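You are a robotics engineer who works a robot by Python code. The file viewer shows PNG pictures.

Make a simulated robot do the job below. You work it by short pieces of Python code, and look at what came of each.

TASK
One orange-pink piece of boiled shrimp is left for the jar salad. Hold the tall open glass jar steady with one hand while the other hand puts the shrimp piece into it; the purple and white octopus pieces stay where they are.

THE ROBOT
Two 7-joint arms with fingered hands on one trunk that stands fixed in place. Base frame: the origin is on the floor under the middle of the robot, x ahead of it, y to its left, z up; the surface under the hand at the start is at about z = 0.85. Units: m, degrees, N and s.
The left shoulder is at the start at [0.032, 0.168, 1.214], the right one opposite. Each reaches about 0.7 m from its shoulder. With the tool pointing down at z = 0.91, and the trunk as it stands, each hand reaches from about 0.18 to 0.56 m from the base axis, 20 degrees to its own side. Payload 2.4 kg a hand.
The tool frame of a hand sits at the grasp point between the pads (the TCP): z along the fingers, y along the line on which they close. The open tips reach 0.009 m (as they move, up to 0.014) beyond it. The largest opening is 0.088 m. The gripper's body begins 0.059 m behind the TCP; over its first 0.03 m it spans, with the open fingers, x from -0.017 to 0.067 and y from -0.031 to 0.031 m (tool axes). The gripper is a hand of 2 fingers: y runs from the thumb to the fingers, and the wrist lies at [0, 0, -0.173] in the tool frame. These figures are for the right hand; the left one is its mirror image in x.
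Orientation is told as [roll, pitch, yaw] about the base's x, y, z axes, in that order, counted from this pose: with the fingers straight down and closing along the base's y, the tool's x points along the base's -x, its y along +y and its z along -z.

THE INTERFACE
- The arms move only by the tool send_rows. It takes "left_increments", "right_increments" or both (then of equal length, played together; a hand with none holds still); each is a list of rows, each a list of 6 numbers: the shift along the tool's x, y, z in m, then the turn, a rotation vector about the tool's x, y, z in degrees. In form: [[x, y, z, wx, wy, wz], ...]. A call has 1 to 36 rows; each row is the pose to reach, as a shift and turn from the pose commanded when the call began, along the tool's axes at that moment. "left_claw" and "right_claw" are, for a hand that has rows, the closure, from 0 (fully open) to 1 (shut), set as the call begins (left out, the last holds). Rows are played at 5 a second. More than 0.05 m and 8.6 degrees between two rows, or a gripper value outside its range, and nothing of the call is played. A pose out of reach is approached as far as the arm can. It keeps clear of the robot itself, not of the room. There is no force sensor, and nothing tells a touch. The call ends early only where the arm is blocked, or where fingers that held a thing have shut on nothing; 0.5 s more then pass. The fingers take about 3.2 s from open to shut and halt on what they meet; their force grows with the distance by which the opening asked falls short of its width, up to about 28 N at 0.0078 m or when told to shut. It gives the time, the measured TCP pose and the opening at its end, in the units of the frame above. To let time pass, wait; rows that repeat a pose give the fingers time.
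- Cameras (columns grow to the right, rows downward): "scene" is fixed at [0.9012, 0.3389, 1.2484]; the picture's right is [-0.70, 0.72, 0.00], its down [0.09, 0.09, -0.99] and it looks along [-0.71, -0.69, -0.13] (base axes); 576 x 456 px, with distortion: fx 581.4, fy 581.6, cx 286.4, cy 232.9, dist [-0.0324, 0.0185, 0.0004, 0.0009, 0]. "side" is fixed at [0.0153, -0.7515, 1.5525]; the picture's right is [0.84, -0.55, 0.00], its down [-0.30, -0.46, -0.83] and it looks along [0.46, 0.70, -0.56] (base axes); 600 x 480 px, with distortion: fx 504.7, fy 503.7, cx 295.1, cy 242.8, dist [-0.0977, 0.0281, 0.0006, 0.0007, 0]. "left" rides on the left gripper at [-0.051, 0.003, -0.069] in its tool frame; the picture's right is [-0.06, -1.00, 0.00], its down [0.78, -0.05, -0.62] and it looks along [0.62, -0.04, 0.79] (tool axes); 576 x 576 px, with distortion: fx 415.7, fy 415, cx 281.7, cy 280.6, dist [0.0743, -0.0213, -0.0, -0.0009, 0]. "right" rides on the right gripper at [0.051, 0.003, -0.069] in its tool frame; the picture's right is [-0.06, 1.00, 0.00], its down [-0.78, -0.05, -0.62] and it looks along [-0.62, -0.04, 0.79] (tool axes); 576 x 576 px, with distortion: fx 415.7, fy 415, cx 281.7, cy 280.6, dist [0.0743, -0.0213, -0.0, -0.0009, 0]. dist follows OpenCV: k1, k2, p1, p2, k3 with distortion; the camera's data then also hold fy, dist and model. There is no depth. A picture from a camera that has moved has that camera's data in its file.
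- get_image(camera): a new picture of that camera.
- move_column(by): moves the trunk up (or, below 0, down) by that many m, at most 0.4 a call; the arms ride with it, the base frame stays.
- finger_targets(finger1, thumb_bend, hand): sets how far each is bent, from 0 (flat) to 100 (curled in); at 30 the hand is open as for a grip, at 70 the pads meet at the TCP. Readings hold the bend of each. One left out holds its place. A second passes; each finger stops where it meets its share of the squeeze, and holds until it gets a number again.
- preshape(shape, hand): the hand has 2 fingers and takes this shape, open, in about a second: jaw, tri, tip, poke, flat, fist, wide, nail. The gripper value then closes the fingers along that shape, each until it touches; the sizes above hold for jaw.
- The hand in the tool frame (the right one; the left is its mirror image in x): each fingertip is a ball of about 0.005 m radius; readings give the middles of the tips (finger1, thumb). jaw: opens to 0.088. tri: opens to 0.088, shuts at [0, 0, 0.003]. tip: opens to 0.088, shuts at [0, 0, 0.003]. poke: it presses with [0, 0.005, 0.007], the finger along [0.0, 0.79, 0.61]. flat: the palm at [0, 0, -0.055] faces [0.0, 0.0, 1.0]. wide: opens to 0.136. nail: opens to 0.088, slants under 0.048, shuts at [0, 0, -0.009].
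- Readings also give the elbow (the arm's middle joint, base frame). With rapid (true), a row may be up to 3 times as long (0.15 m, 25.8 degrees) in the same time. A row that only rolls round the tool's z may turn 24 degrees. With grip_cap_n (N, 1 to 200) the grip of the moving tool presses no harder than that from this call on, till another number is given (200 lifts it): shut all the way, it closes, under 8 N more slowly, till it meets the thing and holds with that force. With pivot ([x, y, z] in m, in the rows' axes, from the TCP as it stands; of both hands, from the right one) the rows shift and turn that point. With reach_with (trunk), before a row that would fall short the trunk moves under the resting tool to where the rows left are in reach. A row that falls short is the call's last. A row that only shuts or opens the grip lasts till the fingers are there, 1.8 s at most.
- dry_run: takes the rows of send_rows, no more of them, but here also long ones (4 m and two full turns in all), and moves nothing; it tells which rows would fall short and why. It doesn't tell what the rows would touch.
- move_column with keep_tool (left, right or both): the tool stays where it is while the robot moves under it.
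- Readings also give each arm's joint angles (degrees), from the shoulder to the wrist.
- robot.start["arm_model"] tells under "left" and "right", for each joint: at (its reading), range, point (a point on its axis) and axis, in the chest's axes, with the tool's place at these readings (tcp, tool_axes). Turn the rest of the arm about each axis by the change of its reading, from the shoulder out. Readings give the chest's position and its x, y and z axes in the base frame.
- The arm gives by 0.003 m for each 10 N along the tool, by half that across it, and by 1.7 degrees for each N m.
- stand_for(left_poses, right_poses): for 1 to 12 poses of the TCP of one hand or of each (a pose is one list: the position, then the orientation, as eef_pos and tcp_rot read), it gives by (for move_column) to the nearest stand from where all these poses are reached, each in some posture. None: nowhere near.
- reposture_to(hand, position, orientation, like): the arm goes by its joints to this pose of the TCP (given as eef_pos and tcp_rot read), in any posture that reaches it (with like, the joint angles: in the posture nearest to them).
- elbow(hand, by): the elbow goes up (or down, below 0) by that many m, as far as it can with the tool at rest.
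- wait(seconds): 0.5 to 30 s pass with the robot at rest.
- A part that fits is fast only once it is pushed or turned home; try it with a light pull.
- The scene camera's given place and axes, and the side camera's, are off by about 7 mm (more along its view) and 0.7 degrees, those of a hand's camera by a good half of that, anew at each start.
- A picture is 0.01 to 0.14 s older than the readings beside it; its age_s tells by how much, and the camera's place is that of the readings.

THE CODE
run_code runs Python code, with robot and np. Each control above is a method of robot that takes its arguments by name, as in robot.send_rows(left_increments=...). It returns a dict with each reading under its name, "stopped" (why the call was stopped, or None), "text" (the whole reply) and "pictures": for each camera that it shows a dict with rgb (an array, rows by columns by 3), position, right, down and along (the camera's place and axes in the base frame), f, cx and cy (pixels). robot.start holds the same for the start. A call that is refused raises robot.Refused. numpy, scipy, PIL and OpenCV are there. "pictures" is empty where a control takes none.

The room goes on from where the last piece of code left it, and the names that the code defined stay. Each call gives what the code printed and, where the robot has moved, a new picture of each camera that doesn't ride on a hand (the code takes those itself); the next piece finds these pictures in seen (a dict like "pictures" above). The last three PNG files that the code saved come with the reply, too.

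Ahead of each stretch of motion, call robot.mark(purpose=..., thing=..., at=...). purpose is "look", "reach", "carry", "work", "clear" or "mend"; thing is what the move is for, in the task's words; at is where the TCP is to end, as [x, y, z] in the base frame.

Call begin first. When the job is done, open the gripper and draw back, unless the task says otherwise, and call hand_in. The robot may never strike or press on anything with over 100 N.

Request:
begin()

```text
The code runs in /workdir/runs/start0.
t: 0.0
left_eef_pos: [0.3538, -0.0569, 1.2451]
left_tcp_rot: [0.1, 0.1, 0.0]
left_width: 0.0878
left_shape: jaw
left_bend: [30.0, 30.0]
left_fingertips: [[0.0001, 0.0496, 0.0029], [0.0, -0.0503, 0.0028]]
left_joint angles: [110.7, 3.7, -68.5, 77.4, -75.9, 115.2, -9.6]
left_elbow: [0.2867, 0.1615, 1.3069]
right_eef_pos: [0.2445, -0.3156, 1.3066]
right_tcp_rot: [0.1, 0.1, 0.0]
right_width: 0.088
right_shape: jaw
right_bend: [30.0, 30.0]
right_fingertips: [[0.0004, 0.0487, 0.0043], [0.0004, -0.0492, 0.0031]]
right_joint angles: [19.2, 136.5, 6.1, 102.6, -39.7, 101.1, 103.3]
right_elbow: [0.0031, -0.3522, 1.4102]
trunk travel left (down, up): [-0.443, 0.407]
chest position: [0.015, -0.0013, 1.2145]
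chest axes: [[0.9988, -0.0001, -0.0496], [0.0002, 1.0, 0.0014], [0.0496, -0.0014, 0.9988]]
at 0 s; pictures: scene, side
```

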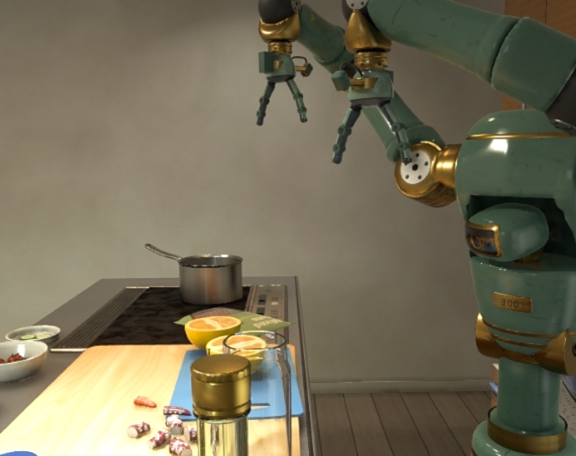

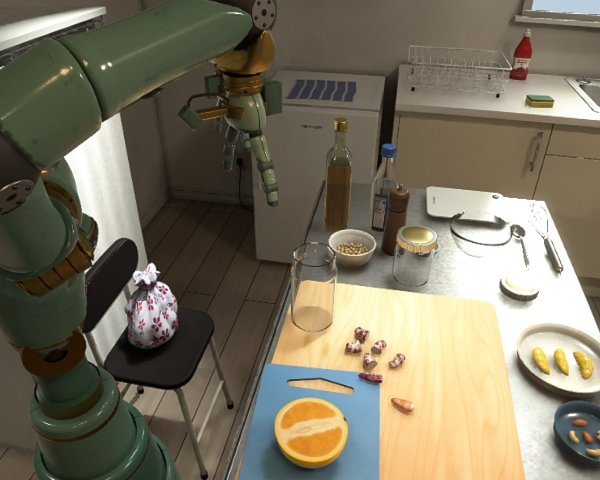

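```python
from PIL import Image
import cv2
print(robot.start.keys())
print(robot.start['text'])
print(robot.start['arm_model'])
P={}
for c in ['scene','side','left','right']:
    r=robot.get_image(camera=c)
    P[c]=r['pictures'][c]
    print(c,{k:v for k,v in P[c].items() if k!='rgb'})
def save(p,name,box=None,s=2):
    im=Image.fromarray(p['rgb'])
    if box: im=im.crop(box)
    im.resize((im.width*s,im.height*s),Image.LANCZOS).save(name)
save(P['left'],'l.png');save(P['right'],'r.png');save(P['side'],'s.png',(240,200,480,480),4)
```

```text
dict_keys(['stopped', 'text', 't', 'left_eef_pos', 'left_tcp_rot', 'left_width', 'left_shape', 'left_bend', 'left_fingertips', 'left_joint angles', 'left_elbow', 'right_eef_pos', 'right_tcp_rot', 'right_width', 'right_shape', 'right_bend', 'right_fingertips', 'right_joint angles', 'right_elbow', 'trunk travel left (down, up)', 'chest position', 'chest axes', 'pictures', 'arm_model'])
t: 0.0
left_eef_pos: [0.3538, -0.0569, 1.2451]
left_tcp_rot: [0.1, 0.1, 0.0]
left_width: 0.0878
left_shape: jaw
left_bend: [30.0, 30.0]
left_fingertips: [[0.0001, 0.0496, 0.0029], [0.0, -0.0503, 0.0028]]
left_joint angles: [110.7, 3.7, -68.5, 77.4, -75.9, 115.2, -9.6]
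left_elbow: [0.2867, 0.1615, 1.3069]
right_eef_pos: [0.2445, -0.3156, 1.3066]
right_tcp_rot: [0.1, 0.1, 0.0]
right_width: 0.088
right_shape: jaw
right_bend: [30.0, 30.0]
right_fingertips: [[0.0004, 0.0487, 0.0043], [0.0004, -0.0492, 0.0031]]
right_joint angles: [19.2, 136.5, 6.1, 102.6, -39.7, 101.1, 103.3]
right_elbow: [0.0031, -0.3522, 1.4102]
trunk travel left (down, up): [-0.443, 0.407]
chest position: [0.015, -0.0013, 1.2145]
chest axes: [[0.9988, -0.0001, -0.0496], [0.0002, 1.0, 0.0014], [0.0496, -0.0014, 0.9988]]
{'left': {'at': [110.74, 3.67, -68.46, 77.44, -75.9, 115.17, -9.64], 'range': [[-66.0, 170.0], [-23.0, 147.0], [-147.0, 147.0], [2.0, 144.0], [-164.0, 164.0], [-115.0, 115.0], [-172.0, 172.0]], 'point': [[0.0168, 0.1055, 0.0001], [0.0168, 0.1696, 0.0], [0.0925, 0.1748, 0.0289], [0.2669, 0.1615, 0.1063], [0.3026, 0.0976, 0.1483], [0.3246, -0.0537, 0.222], [0.3274, -0.0538, 0.1671]], 'axis': [[-0.0001, -1.0, 0.0014], [-0.3566, 0.0014, 0.9342], [-0.9323, -0.0644, -0.3558], [0.3537, -0.3676, -0.8601], [-0.1293, 0.8915, -0.4342], [0.9846, 0.1672, 0.0502], [-0.0512, 0.0019, 0.9987]], 'slides': [False, False, False, False, False, False, False], 'tcp': [0.3334, -0.0541, 0.0492], 'tool_axes': [[-0.9987, 0.0002, -0.0512], [0.0003, 1.0, -0.0019], [0.0512, -0.0019, -0.9987]]}, 'right': {'at': [19.24, 136.51, 6.1, 102.57, -39.67, 101.08, 103.26], 'range': [[-66.0, 170.0], [-23.0, 147.0], [-147.0, 147.0], [2.0, 144.0], [-164.0, 164.0], [-115.0, 115.0], [-172.0, 172.0]], 'point': [[0.0168, -0.102, 0.0004], [0.0168, -0.1661, 0.0005], [-0.0027, -0.2218, 0.0561], [-0.0233, -0.3498, 0.1968], [0.0512, -0.3498, 0.2367], [0.2114, -0.3115, 0.2775], [0.2142, -0.3116, 0.2226]], 'axis': [[-0.0001, -1.0, 0.0014], [-0.9433, -0.0004, -0.3321], [-0.2409, -0.6873, 0.6853], [-0.3274, 0.7222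, 0.6092], [0.9442, 0.2253, 0.2404], [-0.2288, 0.9734, -0.0135], [0.0511, -0.0018, -0.9987]], 'slides': [False, False, False, False, False, False, False], 'tcp': [0.2203, -0.3118, 0.1047], 'tool_axes': [[-0.9987, 0.0001, -0.0511], [0.0002, 1.0, -0.0018], [0.0511, -0.0018, -0.9987]]}}
scene {'position': array([0.9012, 0.3389, 1.2484]), 'right': array([-0.6969,  0.7172,  0.    ]), 'down': array([ 0.0916,  0.0891, -0.9918]), 'along': array([-0.7113, -0.6912, -0.1278]), 'f': 581.4, 'cx': 286.4, 'cy': 232.9, 'fy': 581.6, 'dist': array([-0.0324,  0.0185,  0.0004,  0.0009,  0.    ]), 'model': 'radial', 'age_s': 0.094}
side {'position': array([ 0.0153, -0.7515,  1.5525]), 'right': array([ 0.8359, -0.5489,  0.    ]), 'down': array([-0.3046, -0.464 , -0.8318]), 'along': array([ 0.4566,  0.6953, -0.555 ]), 'f': 504.7, 'cx': 295.1, 'cy': 242.8, 'fy': 503.7, 'dist': array([-0.0977,  0.0281,  0.0006,  0.0007,  0.    ]), 'model': 'radial', 'age_s': 0.111}
left {'position': array([ 0.4058, -0.0551,  1.3146]), 'right': array([ 6.190e-02, -9.981e-01,  2.000e-04]), 'down': array([-0.7828, -0.0484,  0.6204]), 'along': array([-0.6191, -0.0385, -0.7843]), 'f': 415.7, 'cx': 281.7, 'cy': 280.6, 'fy': 415.0, 'dist': array([ 0.0743, -0.0213, -0.    , -0.0009,  0.    ]), 'model': 'radial', 'age_s': 0.034}
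right {'position': array([ 0.1927, -0.3132,  1.375 ]), 'right': array([6.130e-02, 9.982e-01, 1.000e-04]), 'down': array([ 0.7847, -0.0483,  0.618 ]), 'along': array([ 0.6169, -0.0379, -0.7861]), 'f': 415.7, 'cx': 281.7, 'cy': 280.6, 'fy': 415.0, 'dist': array([ 0.0743, -0.0213, -0.    , -0.0009,  0.    ]), 'model': 'radial', 'age_s': 0.017}
at 0 s; pictures: l.png, r.png, s.png
```

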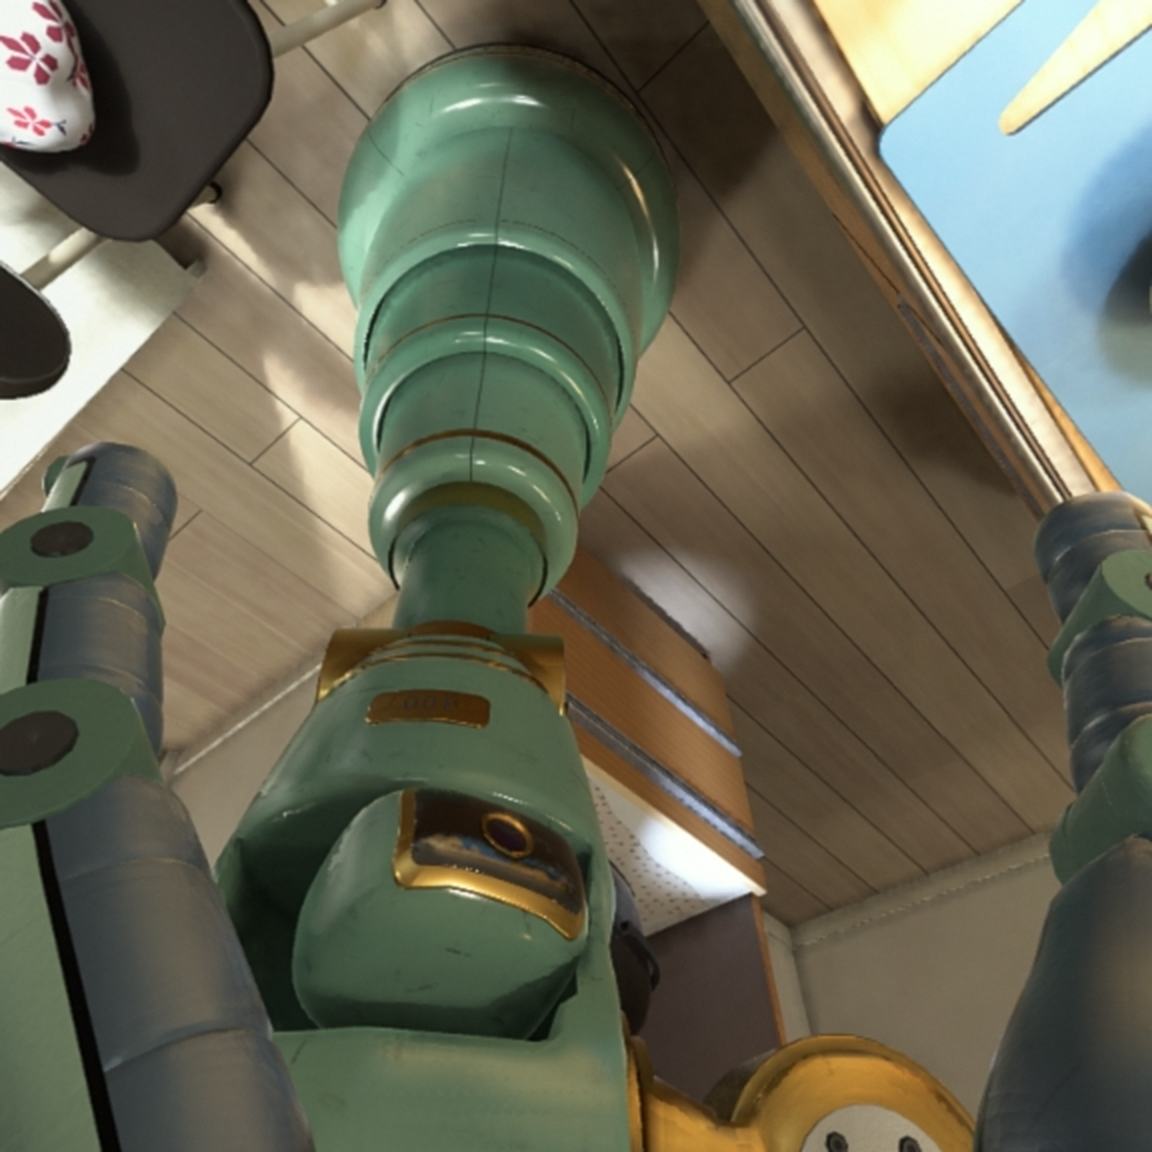

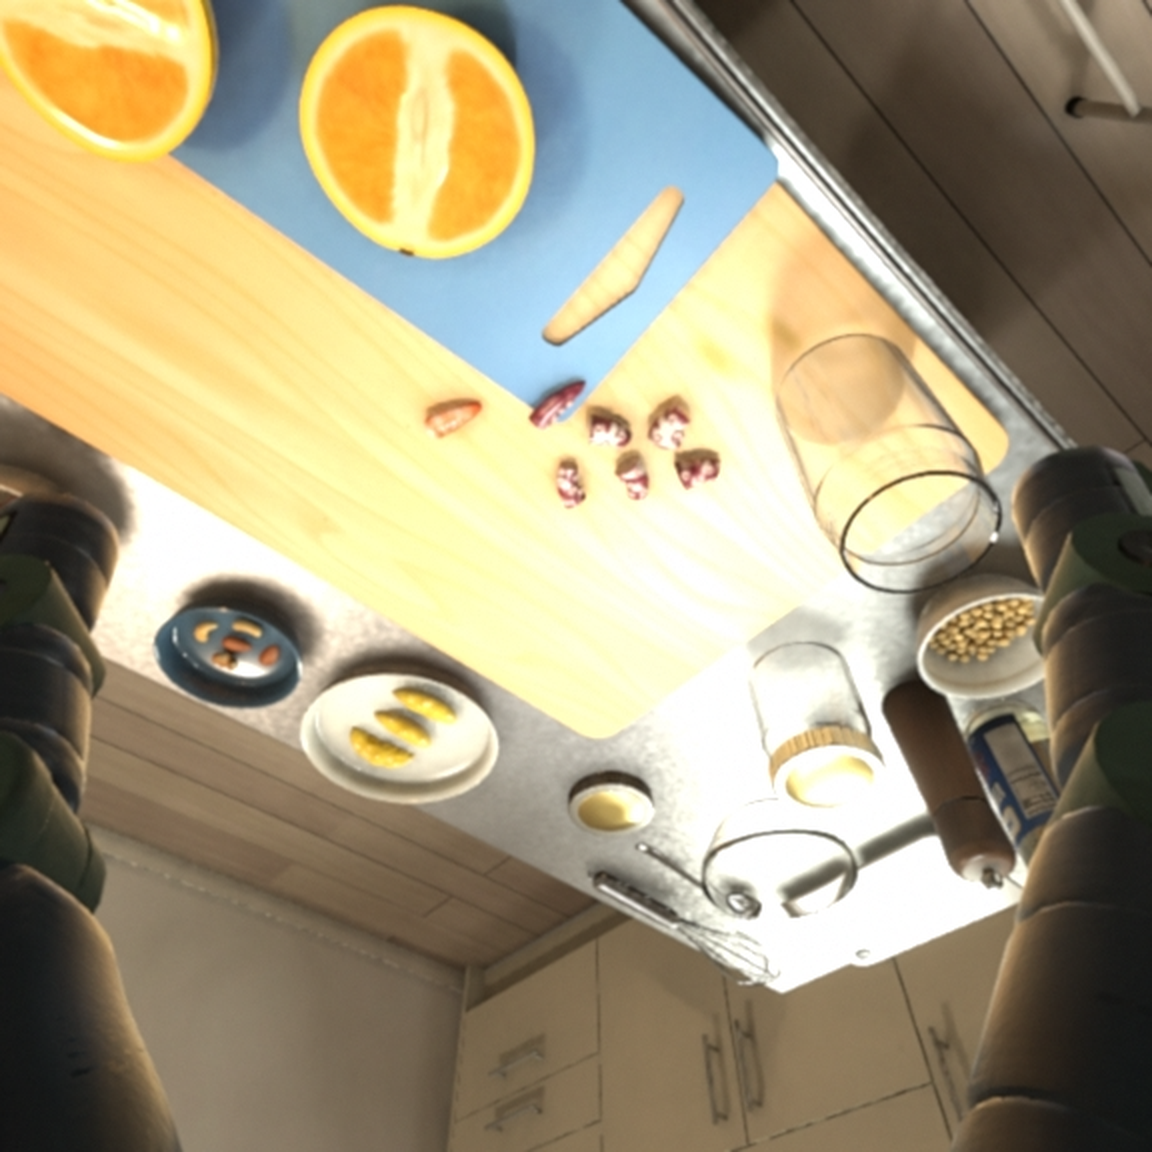

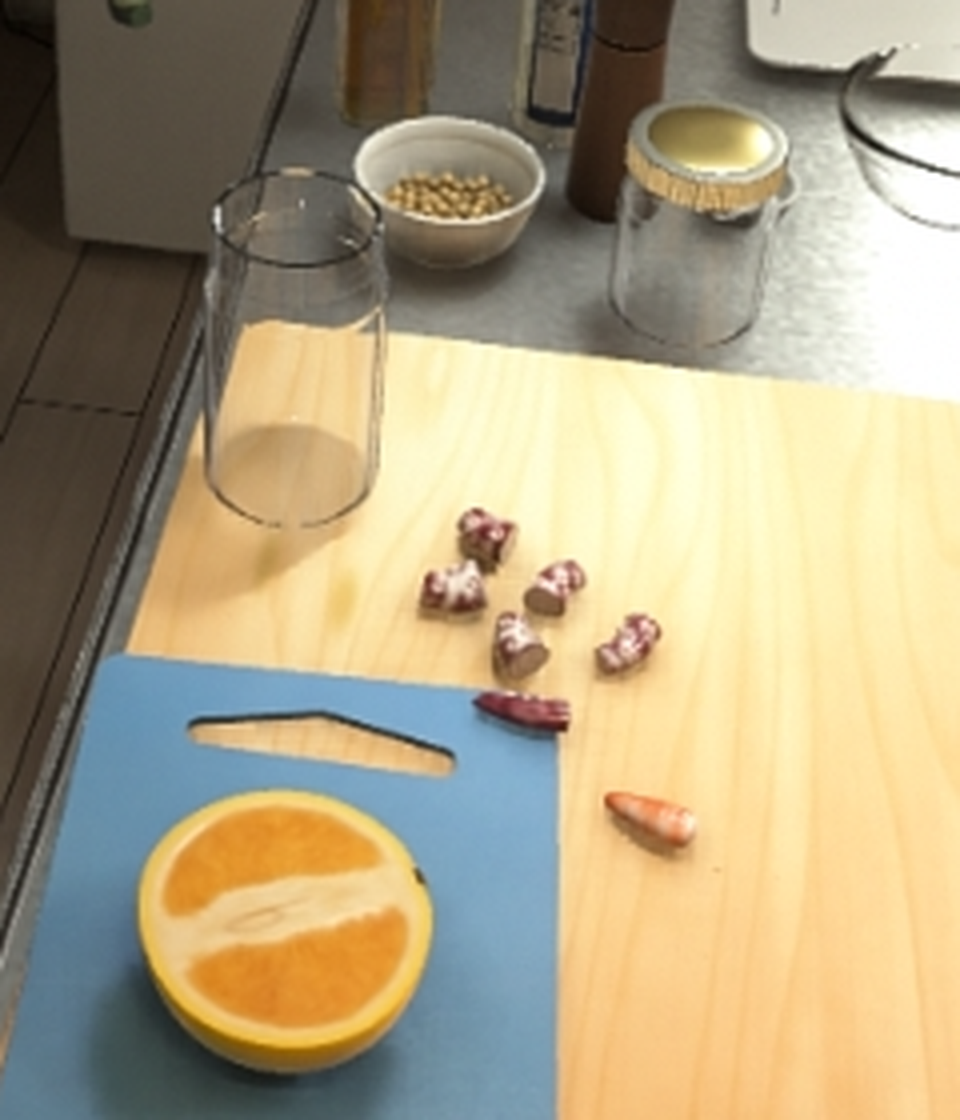

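```python
def Kd(p): return np.array([[p['f'],0,p['cx']],[0,p['fy'],p['cy']],[0,0,1]]),np.array(p['dist'],float)
def Rc(p): return np.array([p['right'],p['down'],p['along']]).T
def ray(p,u,v):
    K,d=Kd(p); n=cv2.undistortPoints(np.array([[[u,v]]],float),K,d)[0,0]
    r=Rc(p)@np.array([n[0],n[1],1]); return np.array(p['position']),r/np.linalg.norm(r)
def proj(p,X):
    K,d=Kd(p); X=np.atleast_2d(np.array(X,float)); c=(X-p['position'])@Rc(p)
    return cv2.projectPoints(c,np.zeros(3),np.zeros(3),K,d)[0][:,0]
def onz(p,u,v,z):
    o,r=ray(p,u,v); return o+r*(z-o[2])/r[2]
def tri(L):
    A=np.zeros((3,3));b=np.zeros(3);rs=[ray(*l) for l in L]
    for o,r in rs:
        M=np.eye(3)-np.outer(r,r);A+=M;b+=M@o
    X=np.linalg.solve(A,b)
    return X,[round(float(np.linalg.norm(np.cross(X-o,r))),4) for o,r in rs]
np.set_printoptions(precision=4,suppress=True)
print('shrimp',tri([(P['side'],402.5,404),(P['right'],226,207.5),(P['scene'],145,401)]))
print('jar top',tri([(P['side'],313.8,253.8),(P['right'],460,265),(P['scene'],255,340)]))
print('jar bot',tri([(P['side'],312.5,318.5),(P['right'],420,194)]))
save(P['scene'],'a.png',(100,300,330,456),5);save(P['right'],'b.png',(360,140,530,320),6);save(P['side'],'c.png',(270,225,370,345),9)
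```

```text
shrimp (array([ 0.4508, -0.403 ,  0.8827]), [0.0026, 0.0011, 0.003])
jar top (array([ 0.4502, -0.1509,  1.035 ]), [0.0005, 0.0004, 0.0002])
jar bot (array([ 0.4518, -0.1491,  0.8768]), [0.0001, 0.0001])
at 0 s; pictures: a.png, b.png, c.png
```

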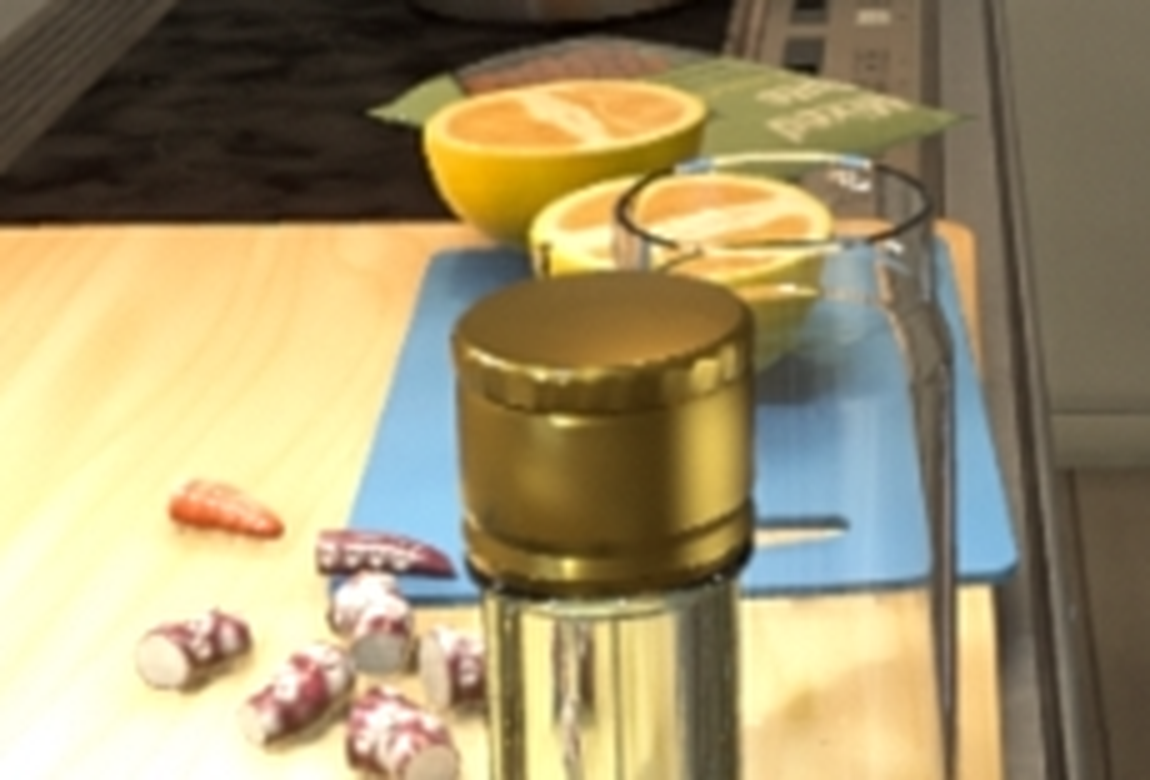

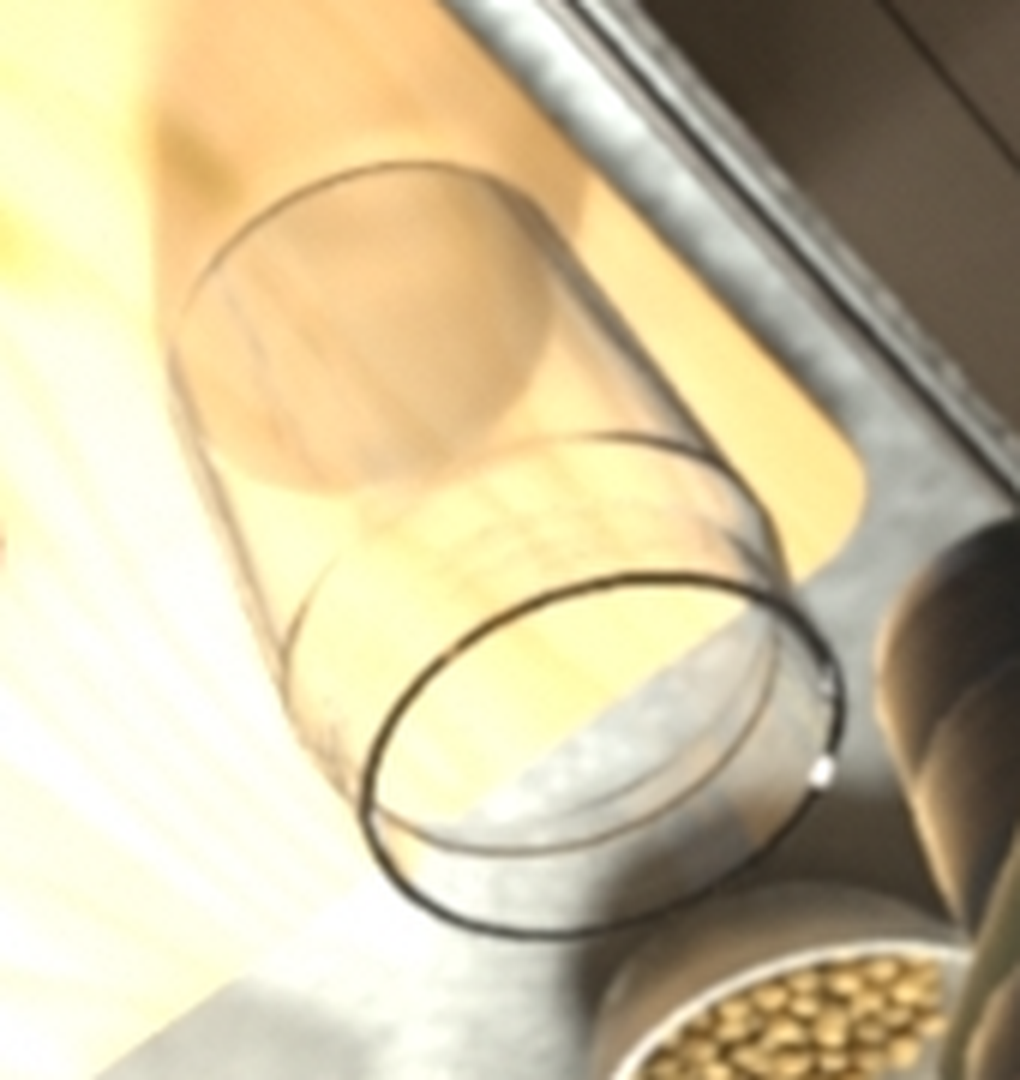

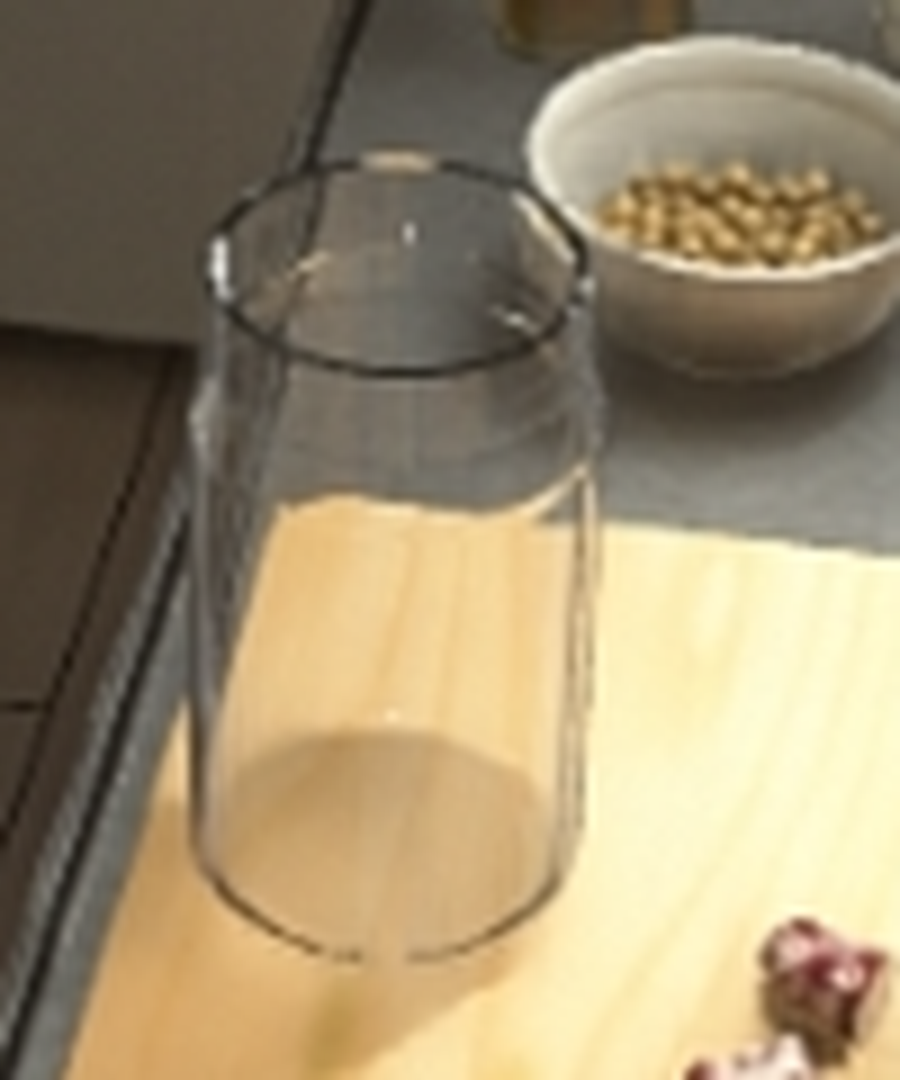

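```python
from scipy.spatial.transform import Rotation as Rot, Slerp
from scipy.optimize import least_squares
S,Rr,Sc=P['side'],P['right'],P['scene']
def un(box,s,x,y): return (box[0]+(x+.5)/s-.5, box[1]+(y+.5)/s-.5)
def circ(p,pts,z):
    X=np.array([onz(p,*q,z)[:2] for q in pts])
    f=least_squares(lambda a:np.linalg.norm(X-a[:2],axis=1)-a[2],[*X.mean(0),.04]);return f.x,np.abs(f.fun).max()
rimR=[un((360,140),6,*q) for q in [(366,810),(410,690),(520,610),(660,577),(780,610),(838,710),(790,830),(680,905),(540,936),(420,900)]]
rimS=[un((270,225),9,*q) for q in [(215,265),(260,195),(400,160),(530,190),(586,265),(530,345),(400,374),(270,343)]]
rimC=[un((100,300),5,*q) for q in [(620,210),(670,172),(780,157),(880,166),(928,200),(880,236),(770,248),(670,243)]]
for z in [1.03,1.035,1.04]:
    print(z,circ(Rr,rimR,z),circ(S,rimS,z),circ(Sc,rimC,z))
botR=[un((360,140),6,*q) for q in [(185,305),(270,205),(400,160),(500,185),(552,300),(490,425),(350,495),(230,470)]]
botS=[un((270,225),9,*q) for q in [(200,865),(260,930),(380,962),(500,935),(570,875),(380,730)]]
for z in [.872,.876,.88]:
    print(z,circ(Rr,botR,z),circ(S,botS,z))
sb=(240,200)
print('tip',tri([(S,*un(sb,4,606,798)),(Rr,*un((0,0),2,481,405)),(Sc,*un((100,300),5,284,530))]))
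print('blunt',tri([(S,*un(sb,4,693,830)),(Rr,*un((0,0),2,429,423)),(Sc,*un((100,300),5,172,503))]))
print('blue corner',tri([(S,*un(sb,4,108,657)),(Rr,*un((0,0),2,778,172)),(Sc,*un((100,300),5,1013,575))]))
print('slot end',tri([(S,*un(sb,4,188,730)),(Rr,*un((0,0),2,678,189)),(Sc,*un((100,300),5,848,524)),(P['left'],*un((0,0),2,1004,131))]))
print('orange',tri([(S,*un(sb,4,286,915)),(Rr,*un((0,0),2,417,132))]))
print('bowl',tri([(S,*un(sb,4,449,170)),(Rr,*un((0,0),2,995,640))]))
print('oil cap',tri([(S,341.5,121),(Sc,*un((100,300),5,604,320))]))
print('long octopus',tri([(S,*un(sb,4,524,710)),(Rr,*un((0,0),2,557,403))]))
save(Rr,'a.png',(200,180,310,240),9);save(S,'b.png',(380,385,425,425),20);save(Sc,'c.png',(125,385,170,420),20)
```

```text
1.03 (array([ 0.4574, -0.1483,  0.0378]), np.float64(0.0006440625304199935)) (array([ 0.4541, -0.1457,  0.0375]), np.float64(0.0005306233080515088)) (array([ 0.4394, -0.1637,  0.0369]), np.float64(0.002011953251347752))
1.035 (array([ 0.4536, -0.1507,  0.0373]), np.float64(0.0006347282912850596)) (array([ 0.4499, -0.1515,  0.0371]), np.float64(0.0005255455727214628)) (array([ 0.4499, -0.1522,  0.0361]), np.float64(0.0019658920531507584))
1.04 (array([ 0.4497, -0.1531,  0.0367]), np.float64(0.0006253940522069762)) (array([ 0.4457, -0.1573,  0.0368]), np.float64(0.0005204678373124036)) (array([ 0.4605, -0.1407,  0.0353]), np.float64(0.0019198308552705393))
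0.872 (array([ 0.4565, -0.1475,  0.0401]), np.float64(0.00044855998420458704)) (array([ 0.4551, -0.1437,  0.0394]), np.float64(0.0024539140244467864))
0.876 (array([ 0.4544, -0.1488,  0.0397]), np.float64(0.0004449929067880942)) (array([ 0.4526, -0.1473,  0.0392]), np.float64(0.002439489841845409))
0.88 (array([ 0.4523, -0.1502,  0.0394]), np.float64(0.0004414258293802889)) (array([ 0.45  , -0.1508,  0.0389]), np.float64(0.0024250656590569797))
tip (array([ 0.4445, -0.3832,  0.8797]), [0.0025, 0.0021, 0.0038])
blunt (array([ 0.4586, -0.419 ,  0.8821]), [0.0032, 0.0016, 0.0019])
blue corner (array([ 0.3149, -0.203 ,  0.88  ]), [0.0017, 0.0029, 0.0029])
slot end (array([ 0.3239, -0.26  ,  0.8809]), [0.003, 0.0026, 0.0014, 0.0063])
orange (array([ 0.2786, -0.3889,  0.9313]), [0.0021, 0.0021])
bowl (array([ 0.6561, -0.0136,  0.9075]), [0.0007, 0.0007])
oil cap (array([0.7197, 0.1207, 1.1457]), [0.0033, 0.0033])
long octopus (array([ 0.4454, -0.3331,  0.8847]), [0.0005, 0.0005])
at 0 s; pictures: a.png, b.png, c.png
```

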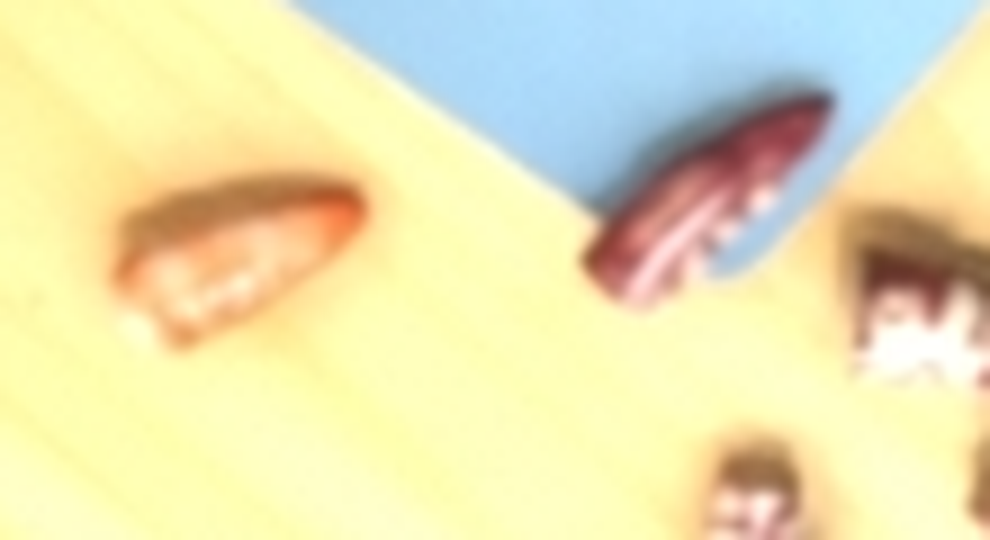

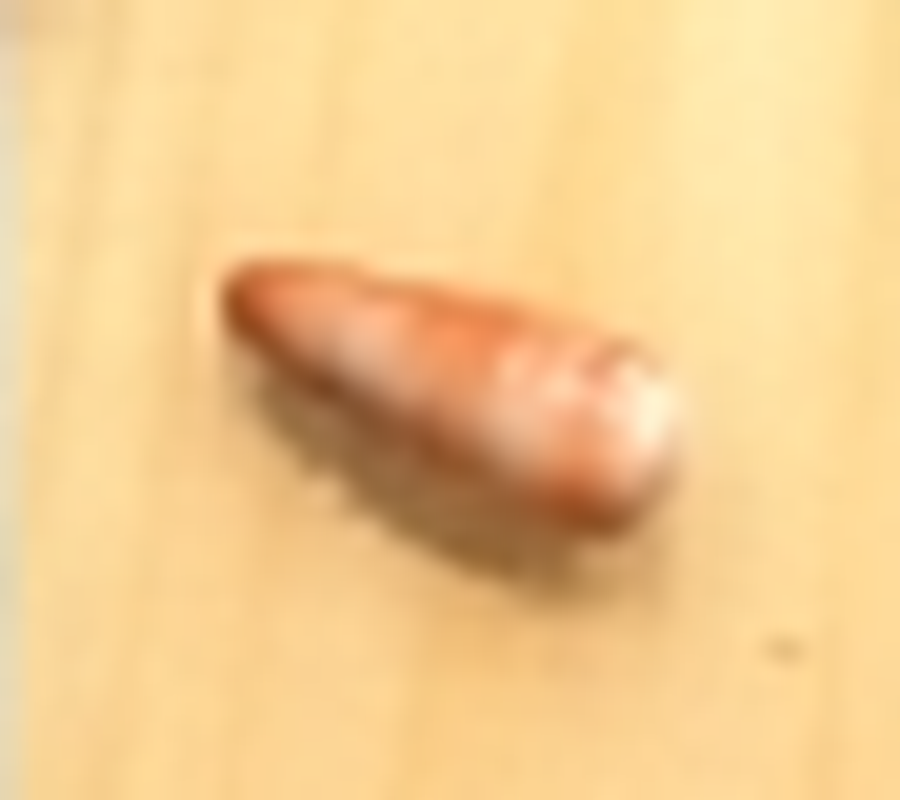

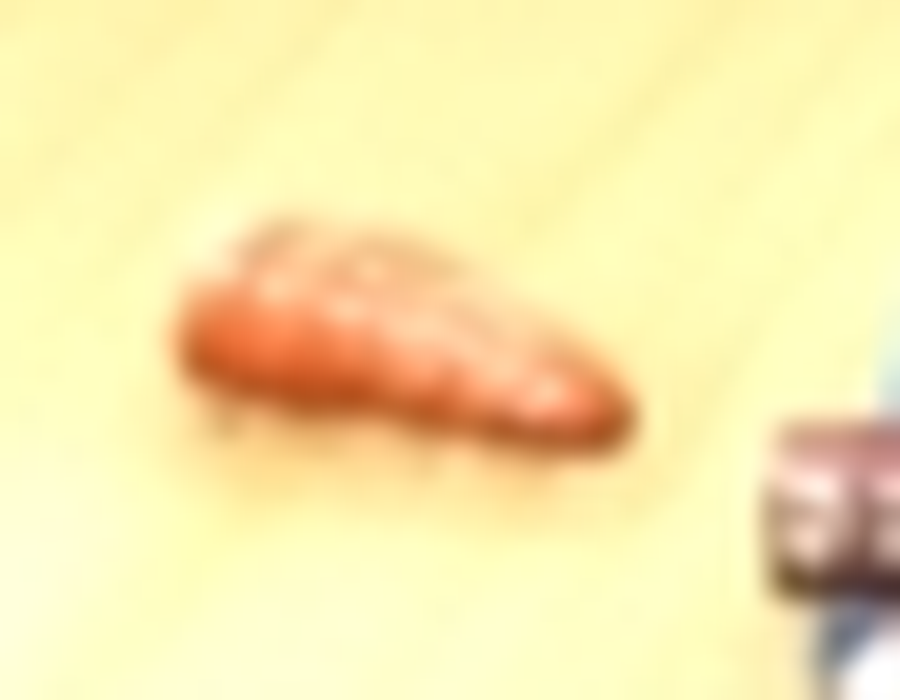

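```python
R0=np.diag([-1.,1,-1])
def RM(rpy): return Rot.from_euler('xyz',rpy,degrees=True).as_matrix()@R0
def RPY(R): return Rot.from_matrix(R@R0).as_euler('xyz',degrees=True)
cmd={h:(np.array(robot.start[h+'_eef_pos']),RM(robot.start[h+'_tcp_rot'])) for h in ['left','right']}
def rows(h,poses):
    p0,Q=cmd[h]
    return [[*map(float,Q.T@(p-p0)),*map(float,Rot.from_matrix(Q.T@R).as_rotvec(degrees=True))] for p,R in poses]
def bez(h,ctrl,Rend,n,rot_end=1.0,start=None):
    p0,Q=start or cmd[h]; C=np.array([p0,*ctrl],float)
    from math import comb
    m=len(C)-1;t=np.linspace(0,1,400)
    B=sum(comb(m,i)*((1-t)**(m-i)*t**i)[:,None]*C[i] for i in range(m+1))
    L=np.r_[0,np.cumsum(np.linalg.norm(np.diff(B,axis=0),axis=1))]+1e-9*t;L/=L[-1]
    sl=Slerp([0,1],Rot.from_matrix([Q,Rend]));out=[]
    e=lambda u:0.4*u+0.6*(3*u*u-2*u**3)
    for k in range(1,n+1):
        u=k/n;s=e(u)
        out.append((np.array([np.interp(s,L,B[:,j]) for j in range(3)]),sl(min(1,e(min(1,u/rot_end)))).as_matrix()))
    return out
J=np.array([0.4512,-0.1508]);SH=np.array([0.452,-0.404,0.883])
for az in [-25,-40,-55]:
    d=np.array([np.cos(np.radians(az)),np.sin(np.radians(az)),0]);G=np.r_[J,0.95];RL=RM([0,-90,az])
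    print(az,RL[:,2],RL[:,0])
    pa=bez('left',[G-0.16*d+[0,0,.15],G-0.17*d,G-0.09*d],RL,20,0.9)+[(G,RL)]
    print(robot.dry_run(left_increments=rows('left',pa))['text'])
RS=RM([0,0,-68])
pa=bez('right',[SH+[0,0,.25],SH+[0,0,.08]],RS,16)+[(SH,RS),(SH+[0,0,.1],RS),(np.r_[J,1.08],RS),(np.r_[J,1.0],RS)]
print(robot.dry_run(right_increments=rows('right',pa))['text'])
print(robot.stand_for(left_poses=[[*J,0.95,0,-90,-40]],right_poses=[[*SH,0,0,-68],[*J,1.08,0,0,-68],[*J,1.0,0,0,-68]])['text'])
```

```text
-25 [ 0.9063 -0.4226 -0.    ] [-0.  0. -1.]
left hand would fall short: row 15, 16, 17, 18, 19, 20, 21 (row 15: joint 2, 5 at its end (1 is at the shoulder); short by 0.016 m and 4.0 degrees; another posture of the arm reaches the last pose; with reach_with the robot looks for a place from which the rows are in reach)
left fingertips at the last pose, as now bent (base frame): [[0.474, -0.108, 0.951], [0.432, -0.197, 0.951]]
-40 [ 0.766  -0.6428 -0.    ] [-0.  0. -1.]
left hand would fall short: row 12, 13, 14, 15, 16, 17, 18, 19, 20, 21 (row 12: joint 5 at its end (1 is at the shoulder); short by 0.018 m and 6.0 degrees; another posture of the arm reaches the last pose; with reach_with the robot looks for a place from which the rows are in reach)
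left fingertips at the last pose, as now bent (base frame): [[0.484, -0.115, 0.951], [0.42, -0.191, 0.951]]
-55 [ 0.5736 -0.8192 -0.    ] [ 0.  0. -1.]
every row is in reach
left fingertips at the last pose, as now bent (base frame): [[0.492, -0.125, 0.951], [0.411, -0.182, 0.951]]
right hand would fall short: row 17, 18, 19, 20 (row 17: joint 1, 2 at its end (1 is at the shoulder); short by 0.078 m and 0.0 degrees; another posture of the arm reaches the last pose; with reach_with the robot looks for a place from which the rows are in reach)
right fingertips at the last pose, as now bent (base frame): [[0.495, -0.132, 0.996], [0.404, -0.168, 0.997]]
by: -0.2
at 0 s; pictures: scene, side
```

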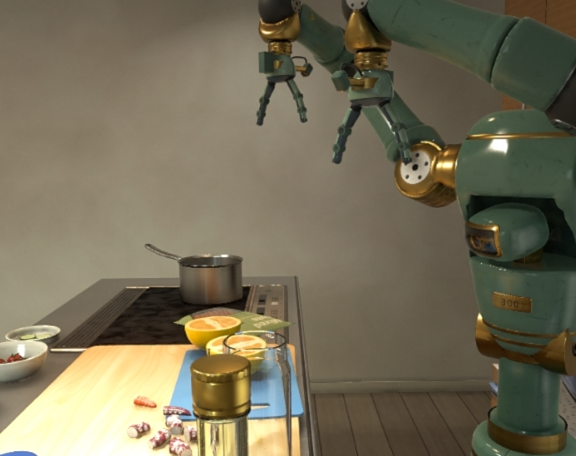

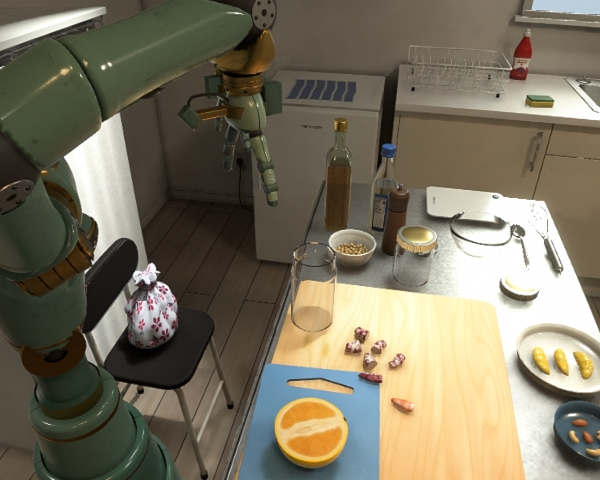

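```python
AM=robot.start['arm_model']
CP=np.array(robot.start['chest position']);CA=np.array(robot.start['chest axes']).T
def fk(h,q,cp=None,ca=None):
    cp=CP if cp is None else cp; ca=CA if ca is None else ca
    m=AM[h];R=np.eye(3);t=np.zeros(3);pts=[]
    for i in range(7):
        a=np.array(m['axis'][i]);p=np.array(m['point'][i]);pts.append(cp+ca@(R@p+t))
        Ri=cv2.Rodrigues(a/np.linalg.norm(a)*np.radians(q[i]-m['at'][i]))[0]
        t=R@(p-Ri@p)+t;R=R@Ri
    return cp+ca@(R@np.array(m['tcp'])+t),ca@R@np.array(m['tool_axes']).T,np.array(pts)
for h in AM: print(fk(h,AM[h]['at'])[0],RPY(fk(h,AM[h]['at'])[1]));print(fk(h,AM[h]['at'])[2])
def ik(h,p,R,q0,dz=0,w=1e-4):
    lo,hi=np.array(AM[h]['range']).T;q0=np.clip(q0,lo+.1,hi-.1)
    def f(q):
        a,b,_=fk(h,q,CP+[0,0,dz]);return np.r_[(a-p)*10,Rot.from_matrix(b.T@R).as_rotvec()*2,w*(q-q0)]
    s=least_squares(f,q0,bounds=(lo,hi),max_nfev=60);return s.x,np.linalg.norm(s.fun[:6])
for yaw in [-68,112]:
  for tilt in [0,10,20]:
    d=np.array([np.cos(np.radians(-68)),np.sin(np.radians(-68)),0])
    R=Rot.from_rotvec(np.cross([0,0,-1],d)*np.radians(tilt)).as_matrix()@RM([0,0,yaw])
    print(yaw,tilt,robot.stand_for(right_poses=[[*SH,*RPY(R)]])['text'])
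for z in [1.0,1.08]:
  for yaw in [-68,-20,30,112]: print(z,yaw,robot.stand_for(right_poses=[[*J,z,0,0,yaw]])['text'])
rng=np.random.default_rng(0)
for dz in [-.1,-.15,-.2,-.25]:
  for q0 in [AM['right']['at'],[70,30,0,30,0,80,100],[70,30,60,30,-60,80,100]]:
    q,e=ik('right',SH,RS,np.array(q0,float),dz);print(dz,q.round(0),round(e,4),fk('right',q,CP+[0,0,dz])[2][3])
```

```text
[ 0.3504 -0.0555  1.247 ] [-0.0292 -0.0918 -0.0222]
[[ 0.0318  0.1042  1.2139]
 [ 0.0318  0.1683  1.2139]
 [ 0.1089  0.1735  1.239 ]
 [ 0.2869  0.16    1.3077]
 [ 0.3246  0.0961  1.3477]
 [ 0.3502 -0.0553  1.4201]
 [ 0.3503 -0.0554  1.3651]]
[ 0.2402 -0.3133  1.3077] [-0.0233 -0.0861 -0.0167]
[[ 0.0318 -0.1033  1.2139]
 [ 0.0318 -0.1674  1.2139]
 [ 0.015  -0.2232  1.2704]
 [ 0.0014 -0.3514  1.4117]
 [ 0.0778 -0.3514  1.4479]
 [ 0.2398 -0.3132  1.4807]
 [ 0.2399 -0.3132  1.4258]]
-68 0 by: -0.2
-68 10 by: -0.2
-68 20 by: -0.2
112 0 by: -0.2
112 10 by: -0.2
112 20 by: -0.2
1.0 -68 by: 0.0
1.0 -20 by: 0.0
1.0 30 by: 0.0
1.0 112 by: 0.0
1.08 -68 by: 0.0
1.08 -20 by: 0.0
1.08 30 by: 0.0
1.08 112 by: 0.0
-0.1 [-65. 143.   8.  56. -26.  56. 141.] 0.0001 [ 0.2435 -0.3272  1.1732]
-0.1 [  70.   54.  -61.   56. -107.   91.  156.] 0.0001 [ 0.203  -0.3708  1.0577]
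-0.1 [  55.   40.  -15.   56. -142.  106.  146.] 0.0003 [ 0.2152 -0.3367  1.0063]
-0.15 [-57. 143.   7.  58. -28.  62. 142.] 0.0 [ 0.2327 -0.3279  1.152 ]
-0.15 [  76.   55.  -59.   58. -107.   99.  157.] 0.0001 [ 0.2044 -0.374   1.0265]
-0.15 [  62.   43.  -20.   58. -137.  112.  148.] 0.0004 [ 0.2194 -0.3459  0.9812]
-0.2 [-50. 144.   6.  57. -28.  69. 142.] 0.0 [ 0.2233 -0.3256  1.1242]
-0.2 [  83.   54.  -60.   57. -107.  105.  157.] 0.0 [ 0.2095 -0.3725  0.9986]
-0.2 [  72.   47.  -31.   57. -129.  115.  151.] 0.0001 [ 0.2226 -0.355   0.9663]
-0.25 [-46. 145.   6.  52. -28.  77. 141.] 0.0001 [ 0.2176 -0.3205  1.0901]
-0.25 [  92.   52.  -63.   52. -107.  111.  155.] 0.0 [ 0.2172 -0.3658  0.9756]
-0.25 [  87.   50.  -50.   52. -117.  115.  153.] 0.0001 [ 0.2233 -0.3602  0.9618]
at 0 s; pictures: scene, side
```

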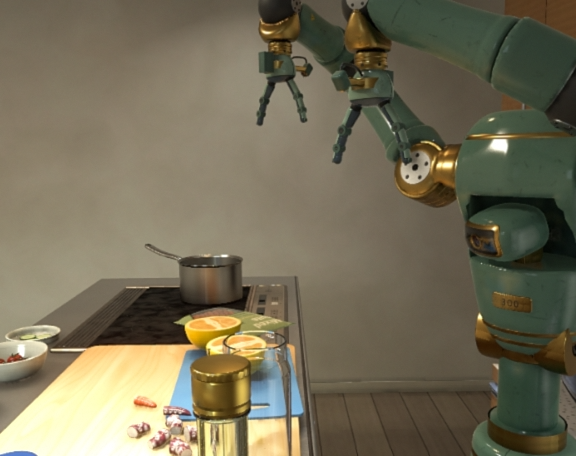

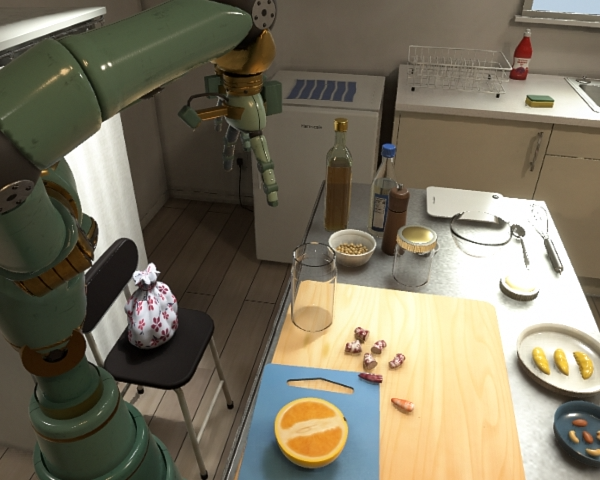

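```python
for dz in [.03,.06,.1,.14]:
    up=np.array([0,0,dz]);print('== dz',-dz)
    print(robot.stand_for(left_poses=[[*J,0.95+dz,0,-90,-50]],right_poses=[[*(SH+up),0,0,-68],[*J,1.08+dz,0,0,-68],[*J,1.0+dz,0,0,-68]])['text'])
    for az in [-40,-50,-58]:
        d=np.array([np.cos(np.radians(az)),np.sin(np.radians(az)),0]);G=np.r_[J,0.95]+up;RL=RM([0,-90,az])
        pa=bez('left',[G-0.14*d+[0,0,.12],G-0.16*d,G-0.09*d],RL,20,0.9)+[(G,RL)]
        print(az,robot.dry_run(left_increments=rows('left',pa))['text'].split('\n')[0])
    q=np.array([70,54,-61,56,-107,91,156.])
    for p,R in [(SH+[0,0,.07],RS),(SH,RS),(np.array([.45,-.3,1.06]),RS),(np.r_[J,1.07],RS),(np.r_[J,1.0],RS)]:
        q,e=ik('right',p,R,q,-dz);print(q.round(0),round(e,4),fk('right',q,CP-up)[2][3])
q1,e=ik('right',SH+[0,0,.08],RS,np.array([70,54,-61,56,-107,91,156.]),-.1)
for u in np.linspace(0,1,9):
    p,R,pts=fk('right',np.array(AM['right']['at'])*(1-u)+u*q1,CP-[0,0,.1]);print(p,RPY(R).round(0),pts[3])
```

```text
== dz -0.03
by: -0.1
-40 left hand would fall short: row 12, 13, 14, 15, 16, 17, 18, 19, 20, 21 (row 12: joint 5 at its end (1 is at the shoulder); short by 0.009 m and 3.0 degrees; another posture of the arm reaches the last pose; with reach_with the robot looks for a place from which the rows are in reach)
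-50 left hand would fall short: row 12, 13, 14, 15, 16, 17, 18, 19 (row 12: joint 5 at its end (1 is at the shoulder); short by 0.007 m and 3.0 degrees; another posture of the arm reaches the last pose; with reach_with the robot looks for a place from which the rows are in reach)
-58 every row is in reach
[  70.   54.  -61.   56. -107.   91.  156.] 0.0 [ 0.203  -0.371   1.1281]
[  64.   49.  -62.   47. -107.   82.  153.] 0.0 [ 0.2097 -0.3554  1.101 ]
[  73.   46.  -44.   73. -113.  115.  172.] 0.1308 [ 0.2286 -0.3486  1.1361]
[  86.   20.  -55.   49. -113.  115.  172.] 0.6951 [ 0.2935 -0.2388  1.1673]
[  56.   17.  -24.   75. -143.  115.  172.] 0.5277 [ 0.2569 -0.2377  1.0489]
== dz -0.06
by: 0.0
-40 left hand would fall short: row 12, 13, 14, 15, 16, 17, 18, 19, 20, 21 (row 12: joint 5 at its end (1 is at the shoulder); short by 0.004 m and 2.0 degrees; another posture of the arm reaches the last pose; with reach_with the robot looks for a place from which the rows are in reach)
-50 left hand would fall short: row 13, 14, 15, 16 (row 13: joint 5 at its end (1 is at the shoulder); short by 0.015 m and 6.0 degrees; another posture of the arm reaches the last pose; with reach_with the robot looks for a place from which the rows are in reach)
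-58 every row is in reach
[  74.   54.  -60.   57. -107.   96.  157.] 0.0 [ 0.2032 -0.3736  1.1096]
[  66.   51.  -61.   52. -107.   86.  155.] 0.0 [ 0.2055 -0.3639  1.0826]
[  83.   47.  -53.   70. -107.  115.  172.] 0.1569 [ 0.2319 -0.3505  1.1361]
[ 97.  17. -71.  38. -99. 115. 172.] 0.6881 [ 0.2966 -0.2206  1.1841]
[  67.   20.  -34.   67. -132.  115.  172.] 0.6304 [ 0.2744 -0.2479  1.0614]
== dz -0.1
by: 0.0
-40 left hand would fall short: row 13, 14, 15, 16, 17, 18, 19, 20, 21 (row 13: joint 5 at its end (1 is at the shoulder); short by 0.011 m and 5.0 degrees; another posture of the arm reaches the last pose; with reach_with the robot looks for a place from which the rows are in reach)
-50 left hand would fall short: row 13 (row 13: joint 5 at its end (1 is at the shoulder); short by 0.004 m and 2.0 degrees; another posture of the arm reaches the last pose; with reach_with the robot looks for a place from which the rows are in reach)
-58 every row is in reach
[  79.   55.  -60.   58. -107.  101.  157.] 0.0 [ 0.206  -0.3741  1.0854]
[  70.   54.  -61.   56. -107.   91.  156.] 0.0 [ 0.203  -0.3709  1.058 ]
[ 96.  47. -67.  65. -98. 115. 172.] 0.1546 [ 0.2336 -0.3481  1.1362]
[ 136.   19. -147.   68.  -33.   80.  172.] 0.3147 [ 0.2367 -0.2407  1.2767]
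[ 129.   21. -147.   72.  -35.   71.  172.] 0.3842 [ 0.2536 -0.2507  1.247 ]
== dz -0.14
by: 0.0
-40 left hand would fall short: row 13, 14, 15, 16, 17, 18, 19, 20, 21 (row 13: joint 5 at its end (1 is at the shoulder); short by 0.004 m and 2.0 degrees; another posture of the arm reaches the last pose; with reach_with the robot looks for a place from which the rows are in reach)
-50 every row is in reach
-58 every row is in reach
[  85.   54.  -60.   56. -108.  107.  156.] 0.0 [ 0.2112 -0.3713  1.0627]
[  75.   55.  -60.   57. -107.   97.  157.] 0.0 [ 0.2036 -0.3741  1.0336]
[108.  45. -79.  60. -90. 115. 172.] 0.1117 [ 0.232  -0.3412  1.1338]
[ 139.   17. -147.   64.  -31.   86.  172.] 0.2571 [ 0.2288 -0.232   1.2497]
[ 133.   20. -147.   70.  -34.   76.  172.] 0.3494 [ 0.2437 -0.2459  1.225 ]
[ 0.2402 -0.3133  1.2077] [-0. -0. -0.] [ 0.0014 -0.3514  1.3117]
[ 0.2444 -0.3756  1.1934] [  6.  -5. -15.] [-0.0084 -0.3861  1.2703]
[ 0.2521 -0.4269  1.1604] [ 12.  -6. -28.] [-0.0055 -0.4126  1.2252]
[ 0.2681 -0.4618  1.1147] [ 17.  -2. -40.] [ 0.0105 -0.4301  1.1806]
[ 0.2939 -0.4777  1.0646] [ 18.   3. -48.] [ 0.0385 -0.4378  1.1411]
[ 0.3283 -0.4754  1.0185] [ 16.   7. -55.] [ 0.0759 -0.4356  1.1102]
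[ 0.3683 -0.4588  0.9833] [ 11.   8. -61.] [ 0.1192 -0.4237  1.0907]
[ 0.4104 -0.4333  0.9638] [  5.   6. -65.] [ 0.1643 -0.4028  1.0838]
[ 0.452 -0.404  0.963] [  0.  -0. -68.] [ 0.207  -0.3737  1.0895]
at 0 s; pictures: scene, side
```

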